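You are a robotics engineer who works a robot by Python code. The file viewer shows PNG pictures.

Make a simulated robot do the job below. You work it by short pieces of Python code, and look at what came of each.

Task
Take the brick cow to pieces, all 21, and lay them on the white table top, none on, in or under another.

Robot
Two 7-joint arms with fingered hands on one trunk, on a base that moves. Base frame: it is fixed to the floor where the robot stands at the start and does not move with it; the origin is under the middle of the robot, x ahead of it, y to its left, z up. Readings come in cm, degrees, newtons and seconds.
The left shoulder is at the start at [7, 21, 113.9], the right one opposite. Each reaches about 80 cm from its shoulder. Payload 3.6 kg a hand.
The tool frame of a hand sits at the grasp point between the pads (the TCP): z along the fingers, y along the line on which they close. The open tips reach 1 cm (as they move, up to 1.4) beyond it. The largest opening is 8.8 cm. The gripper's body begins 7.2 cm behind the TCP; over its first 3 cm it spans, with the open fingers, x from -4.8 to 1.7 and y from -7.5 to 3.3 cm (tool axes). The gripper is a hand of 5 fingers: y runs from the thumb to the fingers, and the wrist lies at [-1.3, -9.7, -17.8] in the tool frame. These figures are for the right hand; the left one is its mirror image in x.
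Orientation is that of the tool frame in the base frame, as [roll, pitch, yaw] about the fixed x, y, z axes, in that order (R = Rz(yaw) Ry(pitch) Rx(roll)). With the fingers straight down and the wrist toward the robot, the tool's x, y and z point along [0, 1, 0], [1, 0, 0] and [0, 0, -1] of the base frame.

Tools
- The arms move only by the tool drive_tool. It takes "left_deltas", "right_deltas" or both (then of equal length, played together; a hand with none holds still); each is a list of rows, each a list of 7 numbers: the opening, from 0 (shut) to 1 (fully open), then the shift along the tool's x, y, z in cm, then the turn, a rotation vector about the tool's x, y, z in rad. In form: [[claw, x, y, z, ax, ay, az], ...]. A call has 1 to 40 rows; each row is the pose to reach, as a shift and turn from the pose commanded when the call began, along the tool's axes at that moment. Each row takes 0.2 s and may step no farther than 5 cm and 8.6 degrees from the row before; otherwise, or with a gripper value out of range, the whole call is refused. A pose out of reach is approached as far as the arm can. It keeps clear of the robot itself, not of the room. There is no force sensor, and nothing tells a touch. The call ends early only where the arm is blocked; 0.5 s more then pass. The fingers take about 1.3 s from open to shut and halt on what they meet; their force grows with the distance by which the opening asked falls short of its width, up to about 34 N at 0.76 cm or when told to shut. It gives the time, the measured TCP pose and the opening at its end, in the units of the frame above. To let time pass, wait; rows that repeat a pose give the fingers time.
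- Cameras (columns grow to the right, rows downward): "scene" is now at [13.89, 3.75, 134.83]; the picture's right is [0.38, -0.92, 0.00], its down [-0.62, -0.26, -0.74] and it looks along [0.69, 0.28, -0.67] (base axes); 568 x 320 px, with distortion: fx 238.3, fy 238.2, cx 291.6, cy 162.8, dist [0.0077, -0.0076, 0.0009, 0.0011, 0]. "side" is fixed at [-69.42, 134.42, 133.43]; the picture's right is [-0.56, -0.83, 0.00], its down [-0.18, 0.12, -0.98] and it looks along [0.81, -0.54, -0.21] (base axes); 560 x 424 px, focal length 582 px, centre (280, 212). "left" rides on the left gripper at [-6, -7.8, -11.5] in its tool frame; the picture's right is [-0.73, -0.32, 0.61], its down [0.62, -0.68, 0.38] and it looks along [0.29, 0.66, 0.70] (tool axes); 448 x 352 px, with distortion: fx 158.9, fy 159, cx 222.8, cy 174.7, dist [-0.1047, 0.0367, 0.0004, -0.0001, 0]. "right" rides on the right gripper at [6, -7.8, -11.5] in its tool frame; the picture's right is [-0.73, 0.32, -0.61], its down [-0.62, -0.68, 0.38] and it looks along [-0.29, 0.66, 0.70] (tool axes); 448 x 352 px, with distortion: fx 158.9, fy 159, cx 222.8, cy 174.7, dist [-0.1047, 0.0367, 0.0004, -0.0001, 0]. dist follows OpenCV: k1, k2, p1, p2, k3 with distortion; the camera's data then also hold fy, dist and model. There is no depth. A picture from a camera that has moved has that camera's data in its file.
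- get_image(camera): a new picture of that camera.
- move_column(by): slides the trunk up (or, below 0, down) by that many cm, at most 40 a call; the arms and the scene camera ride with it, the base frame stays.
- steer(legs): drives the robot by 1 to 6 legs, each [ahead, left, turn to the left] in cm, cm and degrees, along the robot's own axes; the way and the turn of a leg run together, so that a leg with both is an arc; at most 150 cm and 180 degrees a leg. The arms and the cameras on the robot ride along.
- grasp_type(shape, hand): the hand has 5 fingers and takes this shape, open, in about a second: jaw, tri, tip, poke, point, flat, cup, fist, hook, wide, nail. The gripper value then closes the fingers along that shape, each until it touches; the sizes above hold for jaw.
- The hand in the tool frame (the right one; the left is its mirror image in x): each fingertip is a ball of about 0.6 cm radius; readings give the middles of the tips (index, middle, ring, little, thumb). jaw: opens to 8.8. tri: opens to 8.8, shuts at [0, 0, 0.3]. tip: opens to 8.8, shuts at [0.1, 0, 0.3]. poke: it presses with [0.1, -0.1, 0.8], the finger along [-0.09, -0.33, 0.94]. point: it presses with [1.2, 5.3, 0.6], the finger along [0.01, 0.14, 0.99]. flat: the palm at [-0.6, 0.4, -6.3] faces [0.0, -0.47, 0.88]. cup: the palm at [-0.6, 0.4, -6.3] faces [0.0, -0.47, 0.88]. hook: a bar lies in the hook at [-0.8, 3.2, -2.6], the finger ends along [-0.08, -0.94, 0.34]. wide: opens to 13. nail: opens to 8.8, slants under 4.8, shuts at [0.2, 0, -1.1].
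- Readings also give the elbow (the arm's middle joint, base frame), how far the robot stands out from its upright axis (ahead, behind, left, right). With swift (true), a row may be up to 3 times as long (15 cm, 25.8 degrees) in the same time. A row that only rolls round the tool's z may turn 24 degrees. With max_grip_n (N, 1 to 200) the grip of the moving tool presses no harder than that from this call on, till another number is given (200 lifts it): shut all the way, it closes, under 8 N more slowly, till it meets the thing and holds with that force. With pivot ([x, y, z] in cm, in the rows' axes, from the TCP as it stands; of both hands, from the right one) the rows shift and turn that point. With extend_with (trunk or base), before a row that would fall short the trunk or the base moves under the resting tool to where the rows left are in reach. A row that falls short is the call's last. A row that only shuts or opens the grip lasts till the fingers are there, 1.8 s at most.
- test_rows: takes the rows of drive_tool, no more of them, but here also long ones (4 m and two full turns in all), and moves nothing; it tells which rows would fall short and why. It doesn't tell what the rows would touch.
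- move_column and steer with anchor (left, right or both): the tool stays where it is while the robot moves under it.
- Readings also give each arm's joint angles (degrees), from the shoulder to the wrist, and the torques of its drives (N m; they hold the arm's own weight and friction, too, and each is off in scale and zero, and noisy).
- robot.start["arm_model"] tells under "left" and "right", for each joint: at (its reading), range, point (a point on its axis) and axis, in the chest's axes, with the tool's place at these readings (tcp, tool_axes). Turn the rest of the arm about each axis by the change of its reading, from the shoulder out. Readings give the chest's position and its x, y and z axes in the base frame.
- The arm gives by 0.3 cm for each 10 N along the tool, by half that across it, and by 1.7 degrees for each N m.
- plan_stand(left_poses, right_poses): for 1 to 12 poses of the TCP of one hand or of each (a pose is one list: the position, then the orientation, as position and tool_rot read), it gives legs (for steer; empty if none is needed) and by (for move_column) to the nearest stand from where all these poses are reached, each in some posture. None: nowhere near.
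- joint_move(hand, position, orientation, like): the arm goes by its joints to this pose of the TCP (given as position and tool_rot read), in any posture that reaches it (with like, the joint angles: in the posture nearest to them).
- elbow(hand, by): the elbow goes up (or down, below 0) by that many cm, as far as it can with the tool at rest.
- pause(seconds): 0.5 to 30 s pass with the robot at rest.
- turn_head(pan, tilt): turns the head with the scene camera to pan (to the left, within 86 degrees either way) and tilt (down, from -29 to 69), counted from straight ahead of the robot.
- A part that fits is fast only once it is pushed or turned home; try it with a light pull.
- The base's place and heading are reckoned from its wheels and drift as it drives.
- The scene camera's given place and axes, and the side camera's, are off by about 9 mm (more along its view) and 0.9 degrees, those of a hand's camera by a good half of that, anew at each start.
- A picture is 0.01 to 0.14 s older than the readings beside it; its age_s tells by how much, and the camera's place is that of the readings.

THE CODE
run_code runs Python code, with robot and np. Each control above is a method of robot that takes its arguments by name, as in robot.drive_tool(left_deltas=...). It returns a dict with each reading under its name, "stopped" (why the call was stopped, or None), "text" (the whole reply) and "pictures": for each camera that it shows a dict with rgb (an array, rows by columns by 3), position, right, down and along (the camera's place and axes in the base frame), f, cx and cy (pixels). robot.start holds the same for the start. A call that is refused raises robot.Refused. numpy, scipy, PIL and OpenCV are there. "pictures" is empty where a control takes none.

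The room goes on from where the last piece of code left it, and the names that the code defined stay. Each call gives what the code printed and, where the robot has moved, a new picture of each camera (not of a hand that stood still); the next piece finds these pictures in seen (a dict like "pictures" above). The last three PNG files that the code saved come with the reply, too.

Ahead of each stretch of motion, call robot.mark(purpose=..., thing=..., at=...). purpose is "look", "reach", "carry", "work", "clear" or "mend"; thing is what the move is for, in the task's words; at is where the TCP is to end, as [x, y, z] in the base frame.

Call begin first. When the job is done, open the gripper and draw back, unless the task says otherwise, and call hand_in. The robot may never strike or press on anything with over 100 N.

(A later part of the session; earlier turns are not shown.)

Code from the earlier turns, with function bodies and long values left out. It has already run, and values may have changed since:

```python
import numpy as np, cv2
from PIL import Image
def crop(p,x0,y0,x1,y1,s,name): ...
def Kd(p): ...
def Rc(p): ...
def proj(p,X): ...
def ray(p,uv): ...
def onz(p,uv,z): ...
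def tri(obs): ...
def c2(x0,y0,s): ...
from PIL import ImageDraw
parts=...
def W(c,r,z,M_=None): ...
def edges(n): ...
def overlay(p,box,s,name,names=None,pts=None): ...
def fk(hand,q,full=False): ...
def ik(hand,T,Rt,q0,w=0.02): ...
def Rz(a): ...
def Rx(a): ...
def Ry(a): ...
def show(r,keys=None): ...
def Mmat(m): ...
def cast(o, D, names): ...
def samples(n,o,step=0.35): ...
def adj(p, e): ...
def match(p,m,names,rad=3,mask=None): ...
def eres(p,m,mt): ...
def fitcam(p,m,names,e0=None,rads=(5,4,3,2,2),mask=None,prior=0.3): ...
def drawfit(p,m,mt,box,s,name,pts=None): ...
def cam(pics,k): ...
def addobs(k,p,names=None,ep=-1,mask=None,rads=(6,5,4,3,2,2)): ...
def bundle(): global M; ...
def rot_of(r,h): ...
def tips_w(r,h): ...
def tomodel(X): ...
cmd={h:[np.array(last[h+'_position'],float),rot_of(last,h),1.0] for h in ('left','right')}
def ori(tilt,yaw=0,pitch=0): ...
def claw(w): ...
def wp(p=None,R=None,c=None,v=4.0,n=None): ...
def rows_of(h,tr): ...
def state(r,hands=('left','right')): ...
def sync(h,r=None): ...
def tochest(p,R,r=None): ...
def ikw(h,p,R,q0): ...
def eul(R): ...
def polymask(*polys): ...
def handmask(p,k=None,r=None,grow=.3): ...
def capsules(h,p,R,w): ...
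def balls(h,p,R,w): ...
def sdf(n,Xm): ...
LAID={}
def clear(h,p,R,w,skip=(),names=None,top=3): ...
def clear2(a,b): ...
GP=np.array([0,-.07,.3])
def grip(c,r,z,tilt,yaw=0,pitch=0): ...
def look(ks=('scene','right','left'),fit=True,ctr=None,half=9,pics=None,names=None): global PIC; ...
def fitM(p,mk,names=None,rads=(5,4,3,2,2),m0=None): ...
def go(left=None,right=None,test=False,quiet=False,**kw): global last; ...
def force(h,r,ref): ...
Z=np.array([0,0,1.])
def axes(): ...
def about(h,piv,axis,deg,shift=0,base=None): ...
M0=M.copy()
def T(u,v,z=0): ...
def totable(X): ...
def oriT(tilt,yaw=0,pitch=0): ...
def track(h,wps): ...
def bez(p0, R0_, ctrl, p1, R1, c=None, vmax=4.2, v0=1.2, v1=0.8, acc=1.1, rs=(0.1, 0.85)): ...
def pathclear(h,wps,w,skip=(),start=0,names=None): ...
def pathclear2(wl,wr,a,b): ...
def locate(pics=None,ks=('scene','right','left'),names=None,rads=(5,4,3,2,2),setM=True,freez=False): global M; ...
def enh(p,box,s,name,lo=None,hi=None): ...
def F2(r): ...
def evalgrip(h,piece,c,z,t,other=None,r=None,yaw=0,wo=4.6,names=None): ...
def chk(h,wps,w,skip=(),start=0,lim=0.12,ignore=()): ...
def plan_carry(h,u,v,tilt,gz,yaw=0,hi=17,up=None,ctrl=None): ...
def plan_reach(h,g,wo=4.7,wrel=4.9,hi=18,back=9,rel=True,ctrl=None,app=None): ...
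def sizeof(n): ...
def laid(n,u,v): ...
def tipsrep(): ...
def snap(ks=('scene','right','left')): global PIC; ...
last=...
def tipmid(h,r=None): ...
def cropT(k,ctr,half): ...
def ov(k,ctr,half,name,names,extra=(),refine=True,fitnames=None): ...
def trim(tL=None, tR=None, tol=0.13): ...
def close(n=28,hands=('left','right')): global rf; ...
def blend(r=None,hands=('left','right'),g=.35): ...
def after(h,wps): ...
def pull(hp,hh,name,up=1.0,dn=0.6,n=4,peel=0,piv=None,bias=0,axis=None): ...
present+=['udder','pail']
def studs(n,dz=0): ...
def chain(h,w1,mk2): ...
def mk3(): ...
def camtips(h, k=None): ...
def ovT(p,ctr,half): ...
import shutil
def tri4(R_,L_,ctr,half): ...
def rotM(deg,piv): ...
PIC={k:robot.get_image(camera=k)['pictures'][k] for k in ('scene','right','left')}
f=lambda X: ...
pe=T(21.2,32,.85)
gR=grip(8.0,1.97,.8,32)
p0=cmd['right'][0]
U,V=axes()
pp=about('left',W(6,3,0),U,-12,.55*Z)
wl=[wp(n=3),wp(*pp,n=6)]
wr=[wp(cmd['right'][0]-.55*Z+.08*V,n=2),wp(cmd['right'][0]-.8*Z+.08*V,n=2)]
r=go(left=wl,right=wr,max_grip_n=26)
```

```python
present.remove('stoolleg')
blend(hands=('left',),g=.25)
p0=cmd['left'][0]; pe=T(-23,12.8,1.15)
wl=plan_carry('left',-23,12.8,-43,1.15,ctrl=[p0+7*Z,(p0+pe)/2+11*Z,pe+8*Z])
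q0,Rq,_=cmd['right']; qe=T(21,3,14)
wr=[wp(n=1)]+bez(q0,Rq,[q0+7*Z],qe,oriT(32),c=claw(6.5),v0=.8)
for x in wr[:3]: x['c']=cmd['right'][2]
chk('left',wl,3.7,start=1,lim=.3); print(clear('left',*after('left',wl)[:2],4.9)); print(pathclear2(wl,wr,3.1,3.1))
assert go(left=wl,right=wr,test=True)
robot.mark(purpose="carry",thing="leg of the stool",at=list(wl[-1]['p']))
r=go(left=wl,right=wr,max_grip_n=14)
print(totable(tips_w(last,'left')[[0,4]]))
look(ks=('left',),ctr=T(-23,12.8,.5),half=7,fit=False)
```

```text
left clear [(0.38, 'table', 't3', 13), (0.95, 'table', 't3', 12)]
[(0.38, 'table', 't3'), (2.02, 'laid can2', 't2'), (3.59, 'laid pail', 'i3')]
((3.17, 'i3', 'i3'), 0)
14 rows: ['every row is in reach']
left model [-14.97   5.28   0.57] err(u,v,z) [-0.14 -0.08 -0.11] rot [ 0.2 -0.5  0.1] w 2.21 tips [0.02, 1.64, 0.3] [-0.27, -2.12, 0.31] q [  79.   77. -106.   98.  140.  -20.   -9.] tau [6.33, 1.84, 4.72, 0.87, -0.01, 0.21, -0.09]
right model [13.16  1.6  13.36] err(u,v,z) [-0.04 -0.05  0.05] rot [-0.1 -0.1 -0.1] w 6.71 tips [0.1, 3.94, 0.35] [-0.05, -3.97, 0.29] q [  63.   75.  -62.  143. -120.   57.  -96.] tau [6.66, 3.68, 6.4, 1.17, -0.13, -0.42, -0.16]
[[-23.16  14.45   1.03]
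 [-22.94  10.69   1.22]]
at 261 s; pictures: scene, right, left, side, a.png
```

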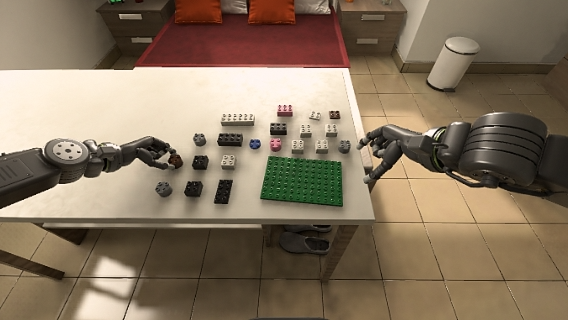

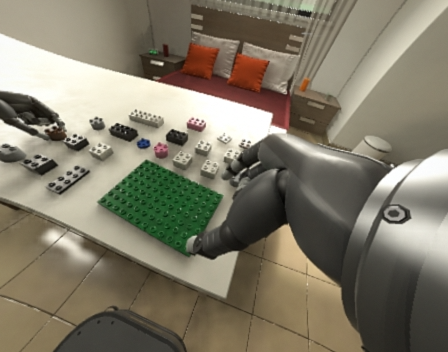

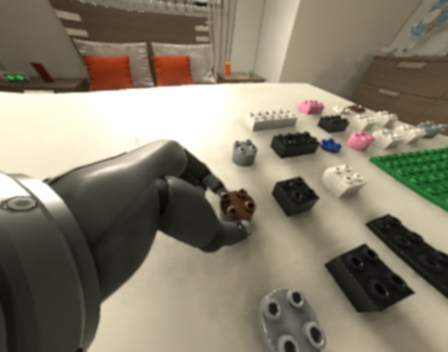

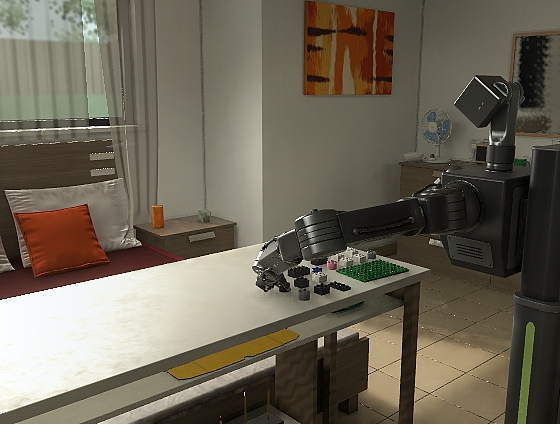

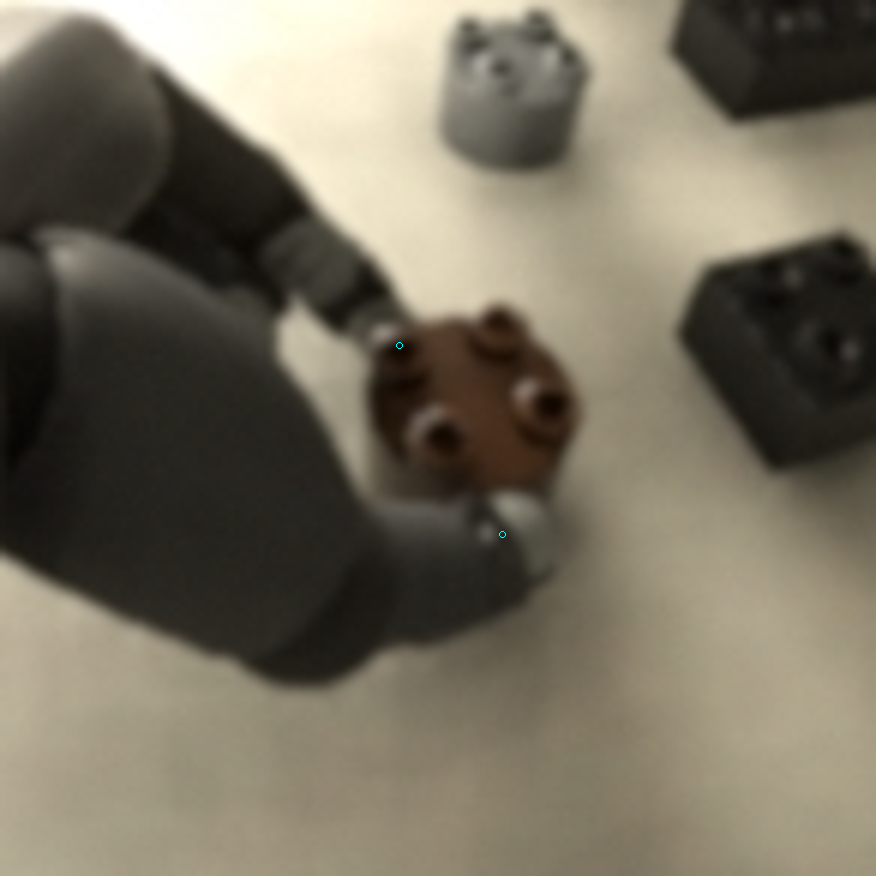

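```python
laid('stoolleg',-23,12.6)
p0,Ra,_=cmd['left']; pe=T(-28,7,13)
wl=[wp(c=claw(4.9),n=3)]+bez(p0,Ra,[p0+8*Z],pe,oriT(-38),c=claw(6.5))
for x in wl[1:3]: x['c']=claw(4.9)
chk('left',wl,None,start=4,lim=.2,ignore=('laid stoolleg',))
assert go(left=wl,test=True)
robot.mark(purpose="clear",thing="leg of the stool",at=list(pe))
r=go(left=wl)
PIC={k:robot.get_image(camera=k)['pictures'][k] for k in ('scene','right','left','side')}
def big(k,box,s,nm,gam=.8):
    g=np.array(Image.fromarray(PIC[k]['rgb']).crop(box).resize(((box[2]-box[0])*s,(box[3]-box[1])*s),Image.BICUBIC)); Image.fromarray((255*(g/255)**gam).astype(np.uint8)).save(nm)
big('scene',(140,90,380,230),6,'a.png'); big('side',(255,230,425,315),8,'b.png'); big('right',(0,90,270,270),5,'c.png')
```

```text
left clear [(3.37, 'laid can2', 't3', 4), (3.99, 'table', 't3', 4)]
10 rows: ['every row is in reach']
left model [-17.57   1.3   11.97] err(u,v,z) [-0.04 -0.16 -0.34] rot [ 0.1 -0.4 -0.1] w 6.83 tips [-0.04, 3.83, 0.38] [0.02, -3.97, 0.33] q [  97.   96. -102.  112.  116.  -41.   15.] tau [4.65, -0.64, 6.71, 0.87, 0.2, 0.49, -0.03]
at 265 s; pictures: scene, left, side, a.png, b.png, c.png
```

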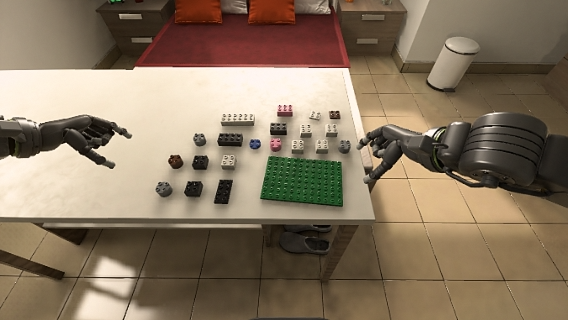

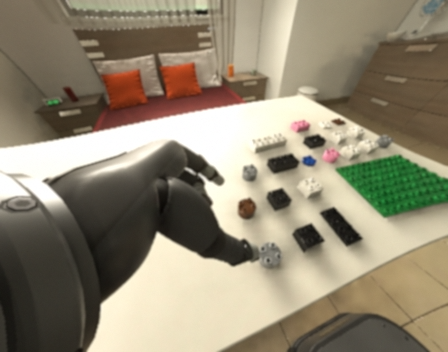

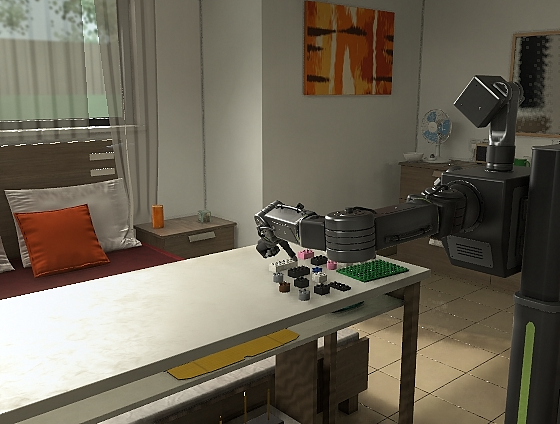

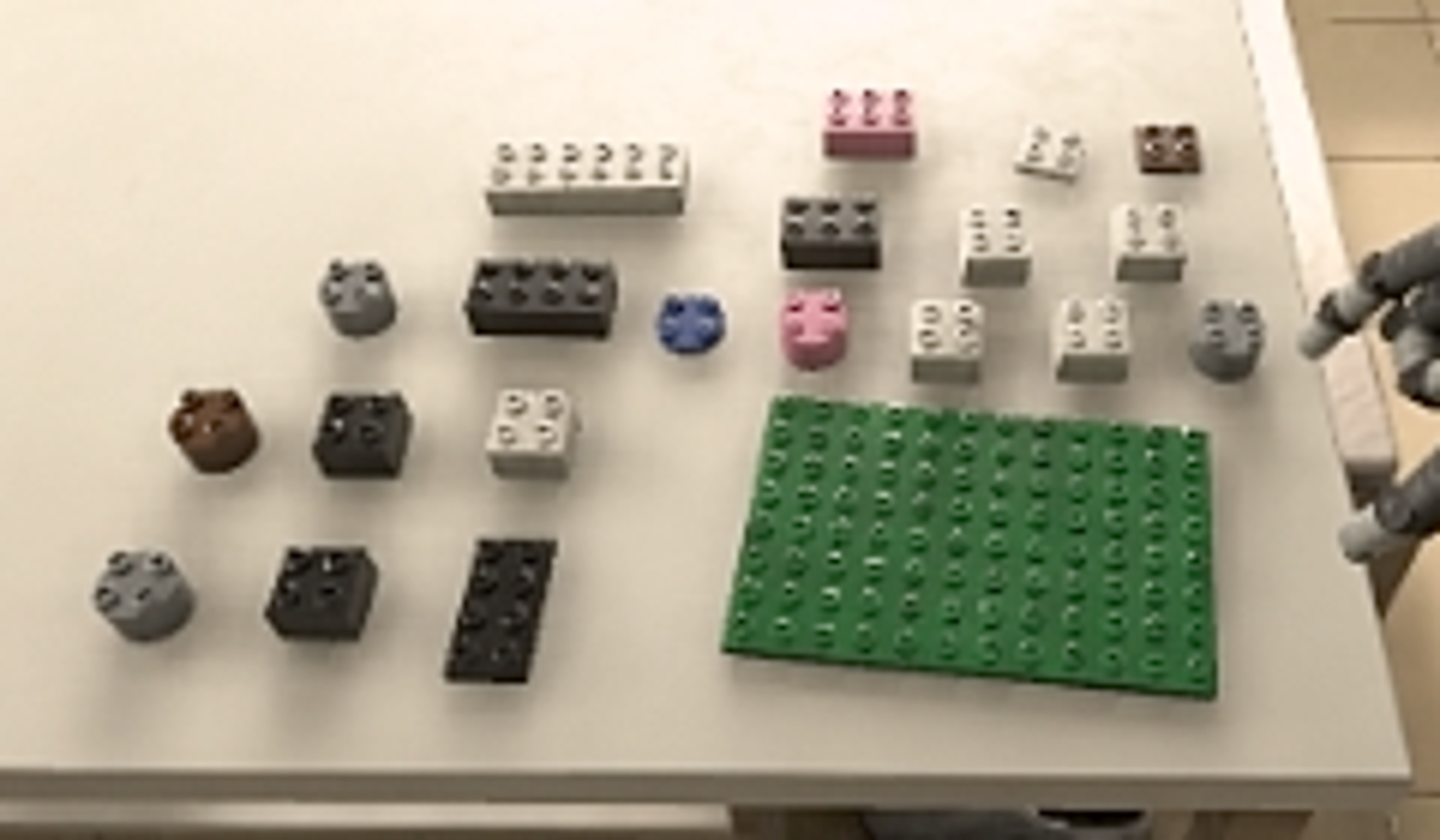

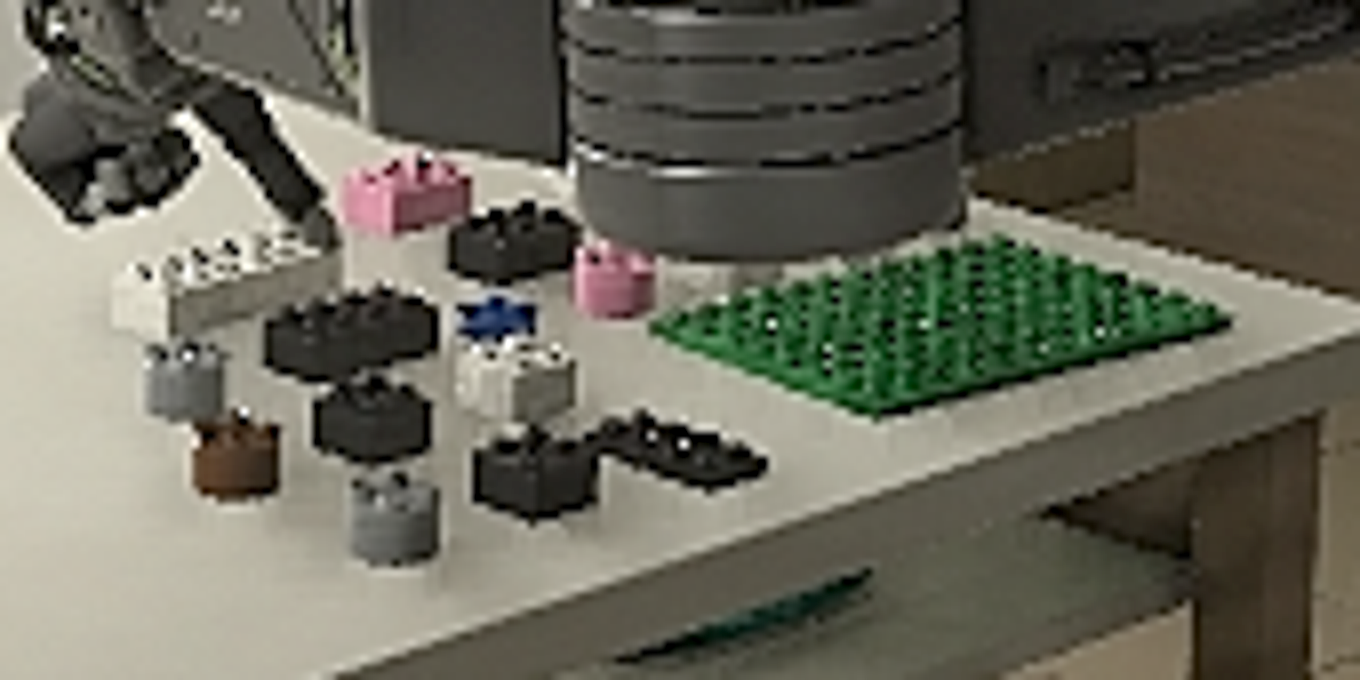

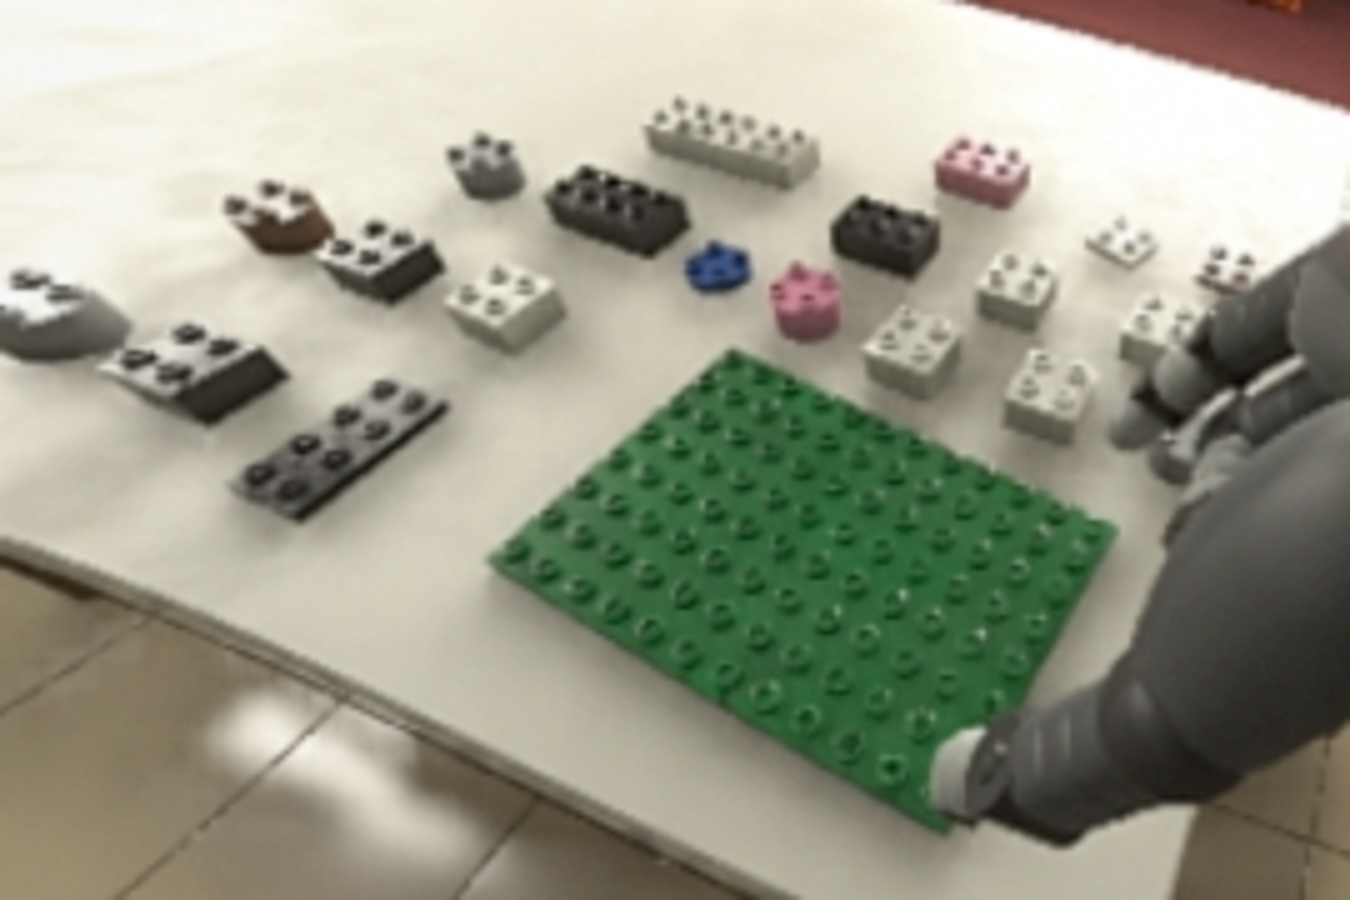

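```python
locate(PIC,ks=('scene','right','left'))
def ovl(k,box,s,nm):
    p=cam(PIC,k); g=np.array(Image.fromarray(p['rgb']).crop(box).resize(((box[2]-box[0])*s,(box[3]-box[1])*s),Image.BICUBIC)); im=Image.fromarray((255*(g/255)**.8).astype(np.uint8)); d=ImageDraw.Draw(im)
    f=lambda X:[tuple(q) for q in (proj(p,np.array(X))-box[:2]+.5)*s-.5]
    Q=Mmat(M0)
    for n,(c,hs) in LAID.items():
        hz=2*hs[2]-.34; b=c-hs[2]*Z
        if hz<.7: hz=.64
        if parts[n][6]: ring=[Q@np.array([1.6*np.cos(a),1.6*np.sin(a),0]) for a in np.linspace(0,2*np.pi,25)]
        else: ring=[Q@np.array([a*hs[0],b_*hs[1],0]) for a,b_ in ((-1,-1),(1,-1),(1,1),(-1,1),(-1,-1))]
        d.line(f([b+x for x in ring]),fill=(0,200,255)); d.line(f([b+x+hz*Z for x in ring]),fill=(255,0,0))
    im.save(nm)
ovl('scene',(145,95,365,215),7,'a.png'); ovl('right',(0,100,270,220),6,'b.png'); ovl('left',(225,105,405,280),6,'c.png')
print(len(LAID))
```

```text
plate moved (u,v,z) [ 0.14  0.27 -0.  ] yaw -0.37 | total [0.44 1.65 0.05] -5.5 {'scene': (181, 0.24), 'right': (150, 0.81), 'left': (122, 0.84)}
20
at 265 s; pictures: a.png, b.png, c.png
```

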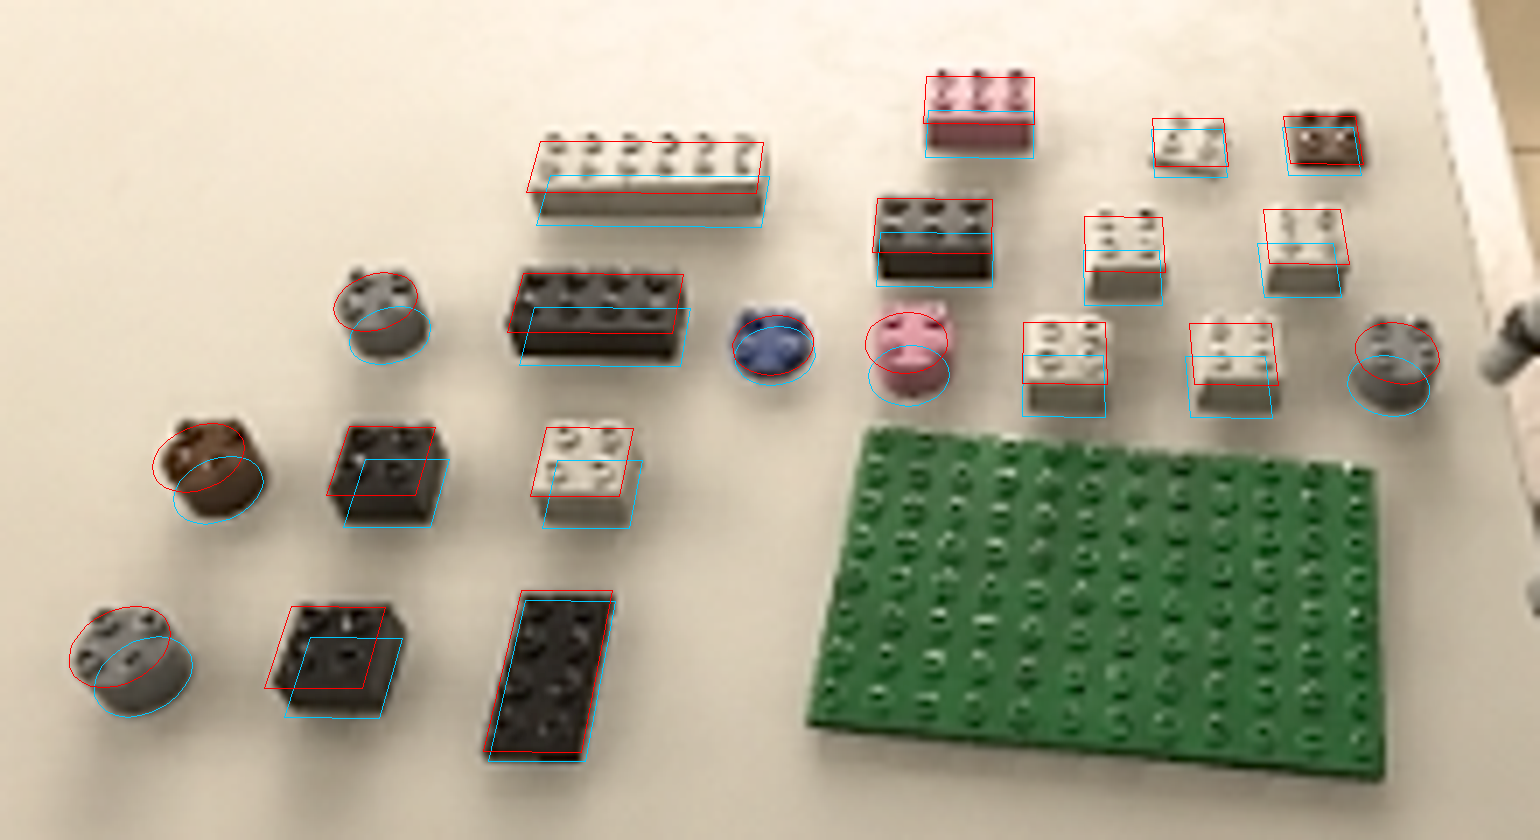

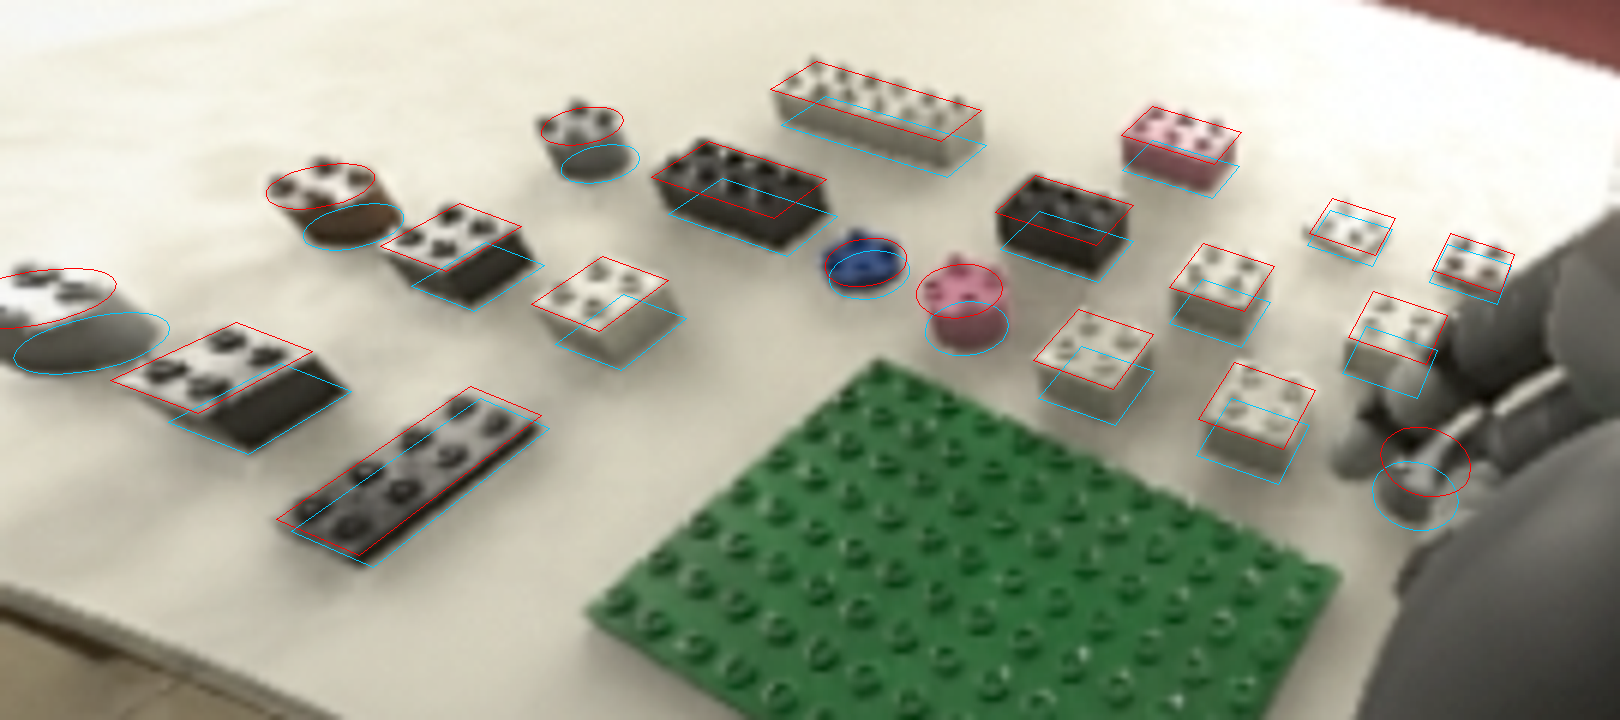

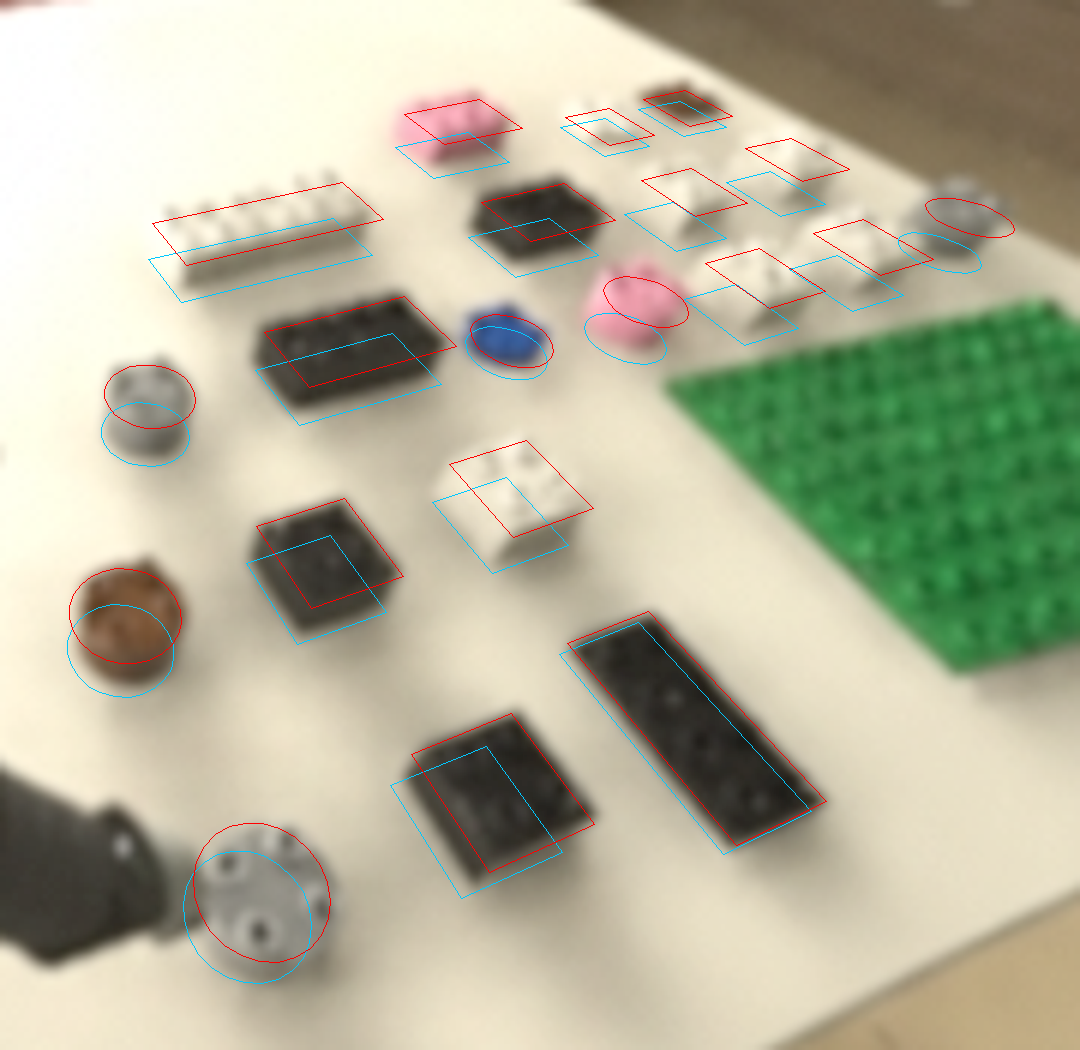

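Request:
hand_in()

```text
Handed in.
```

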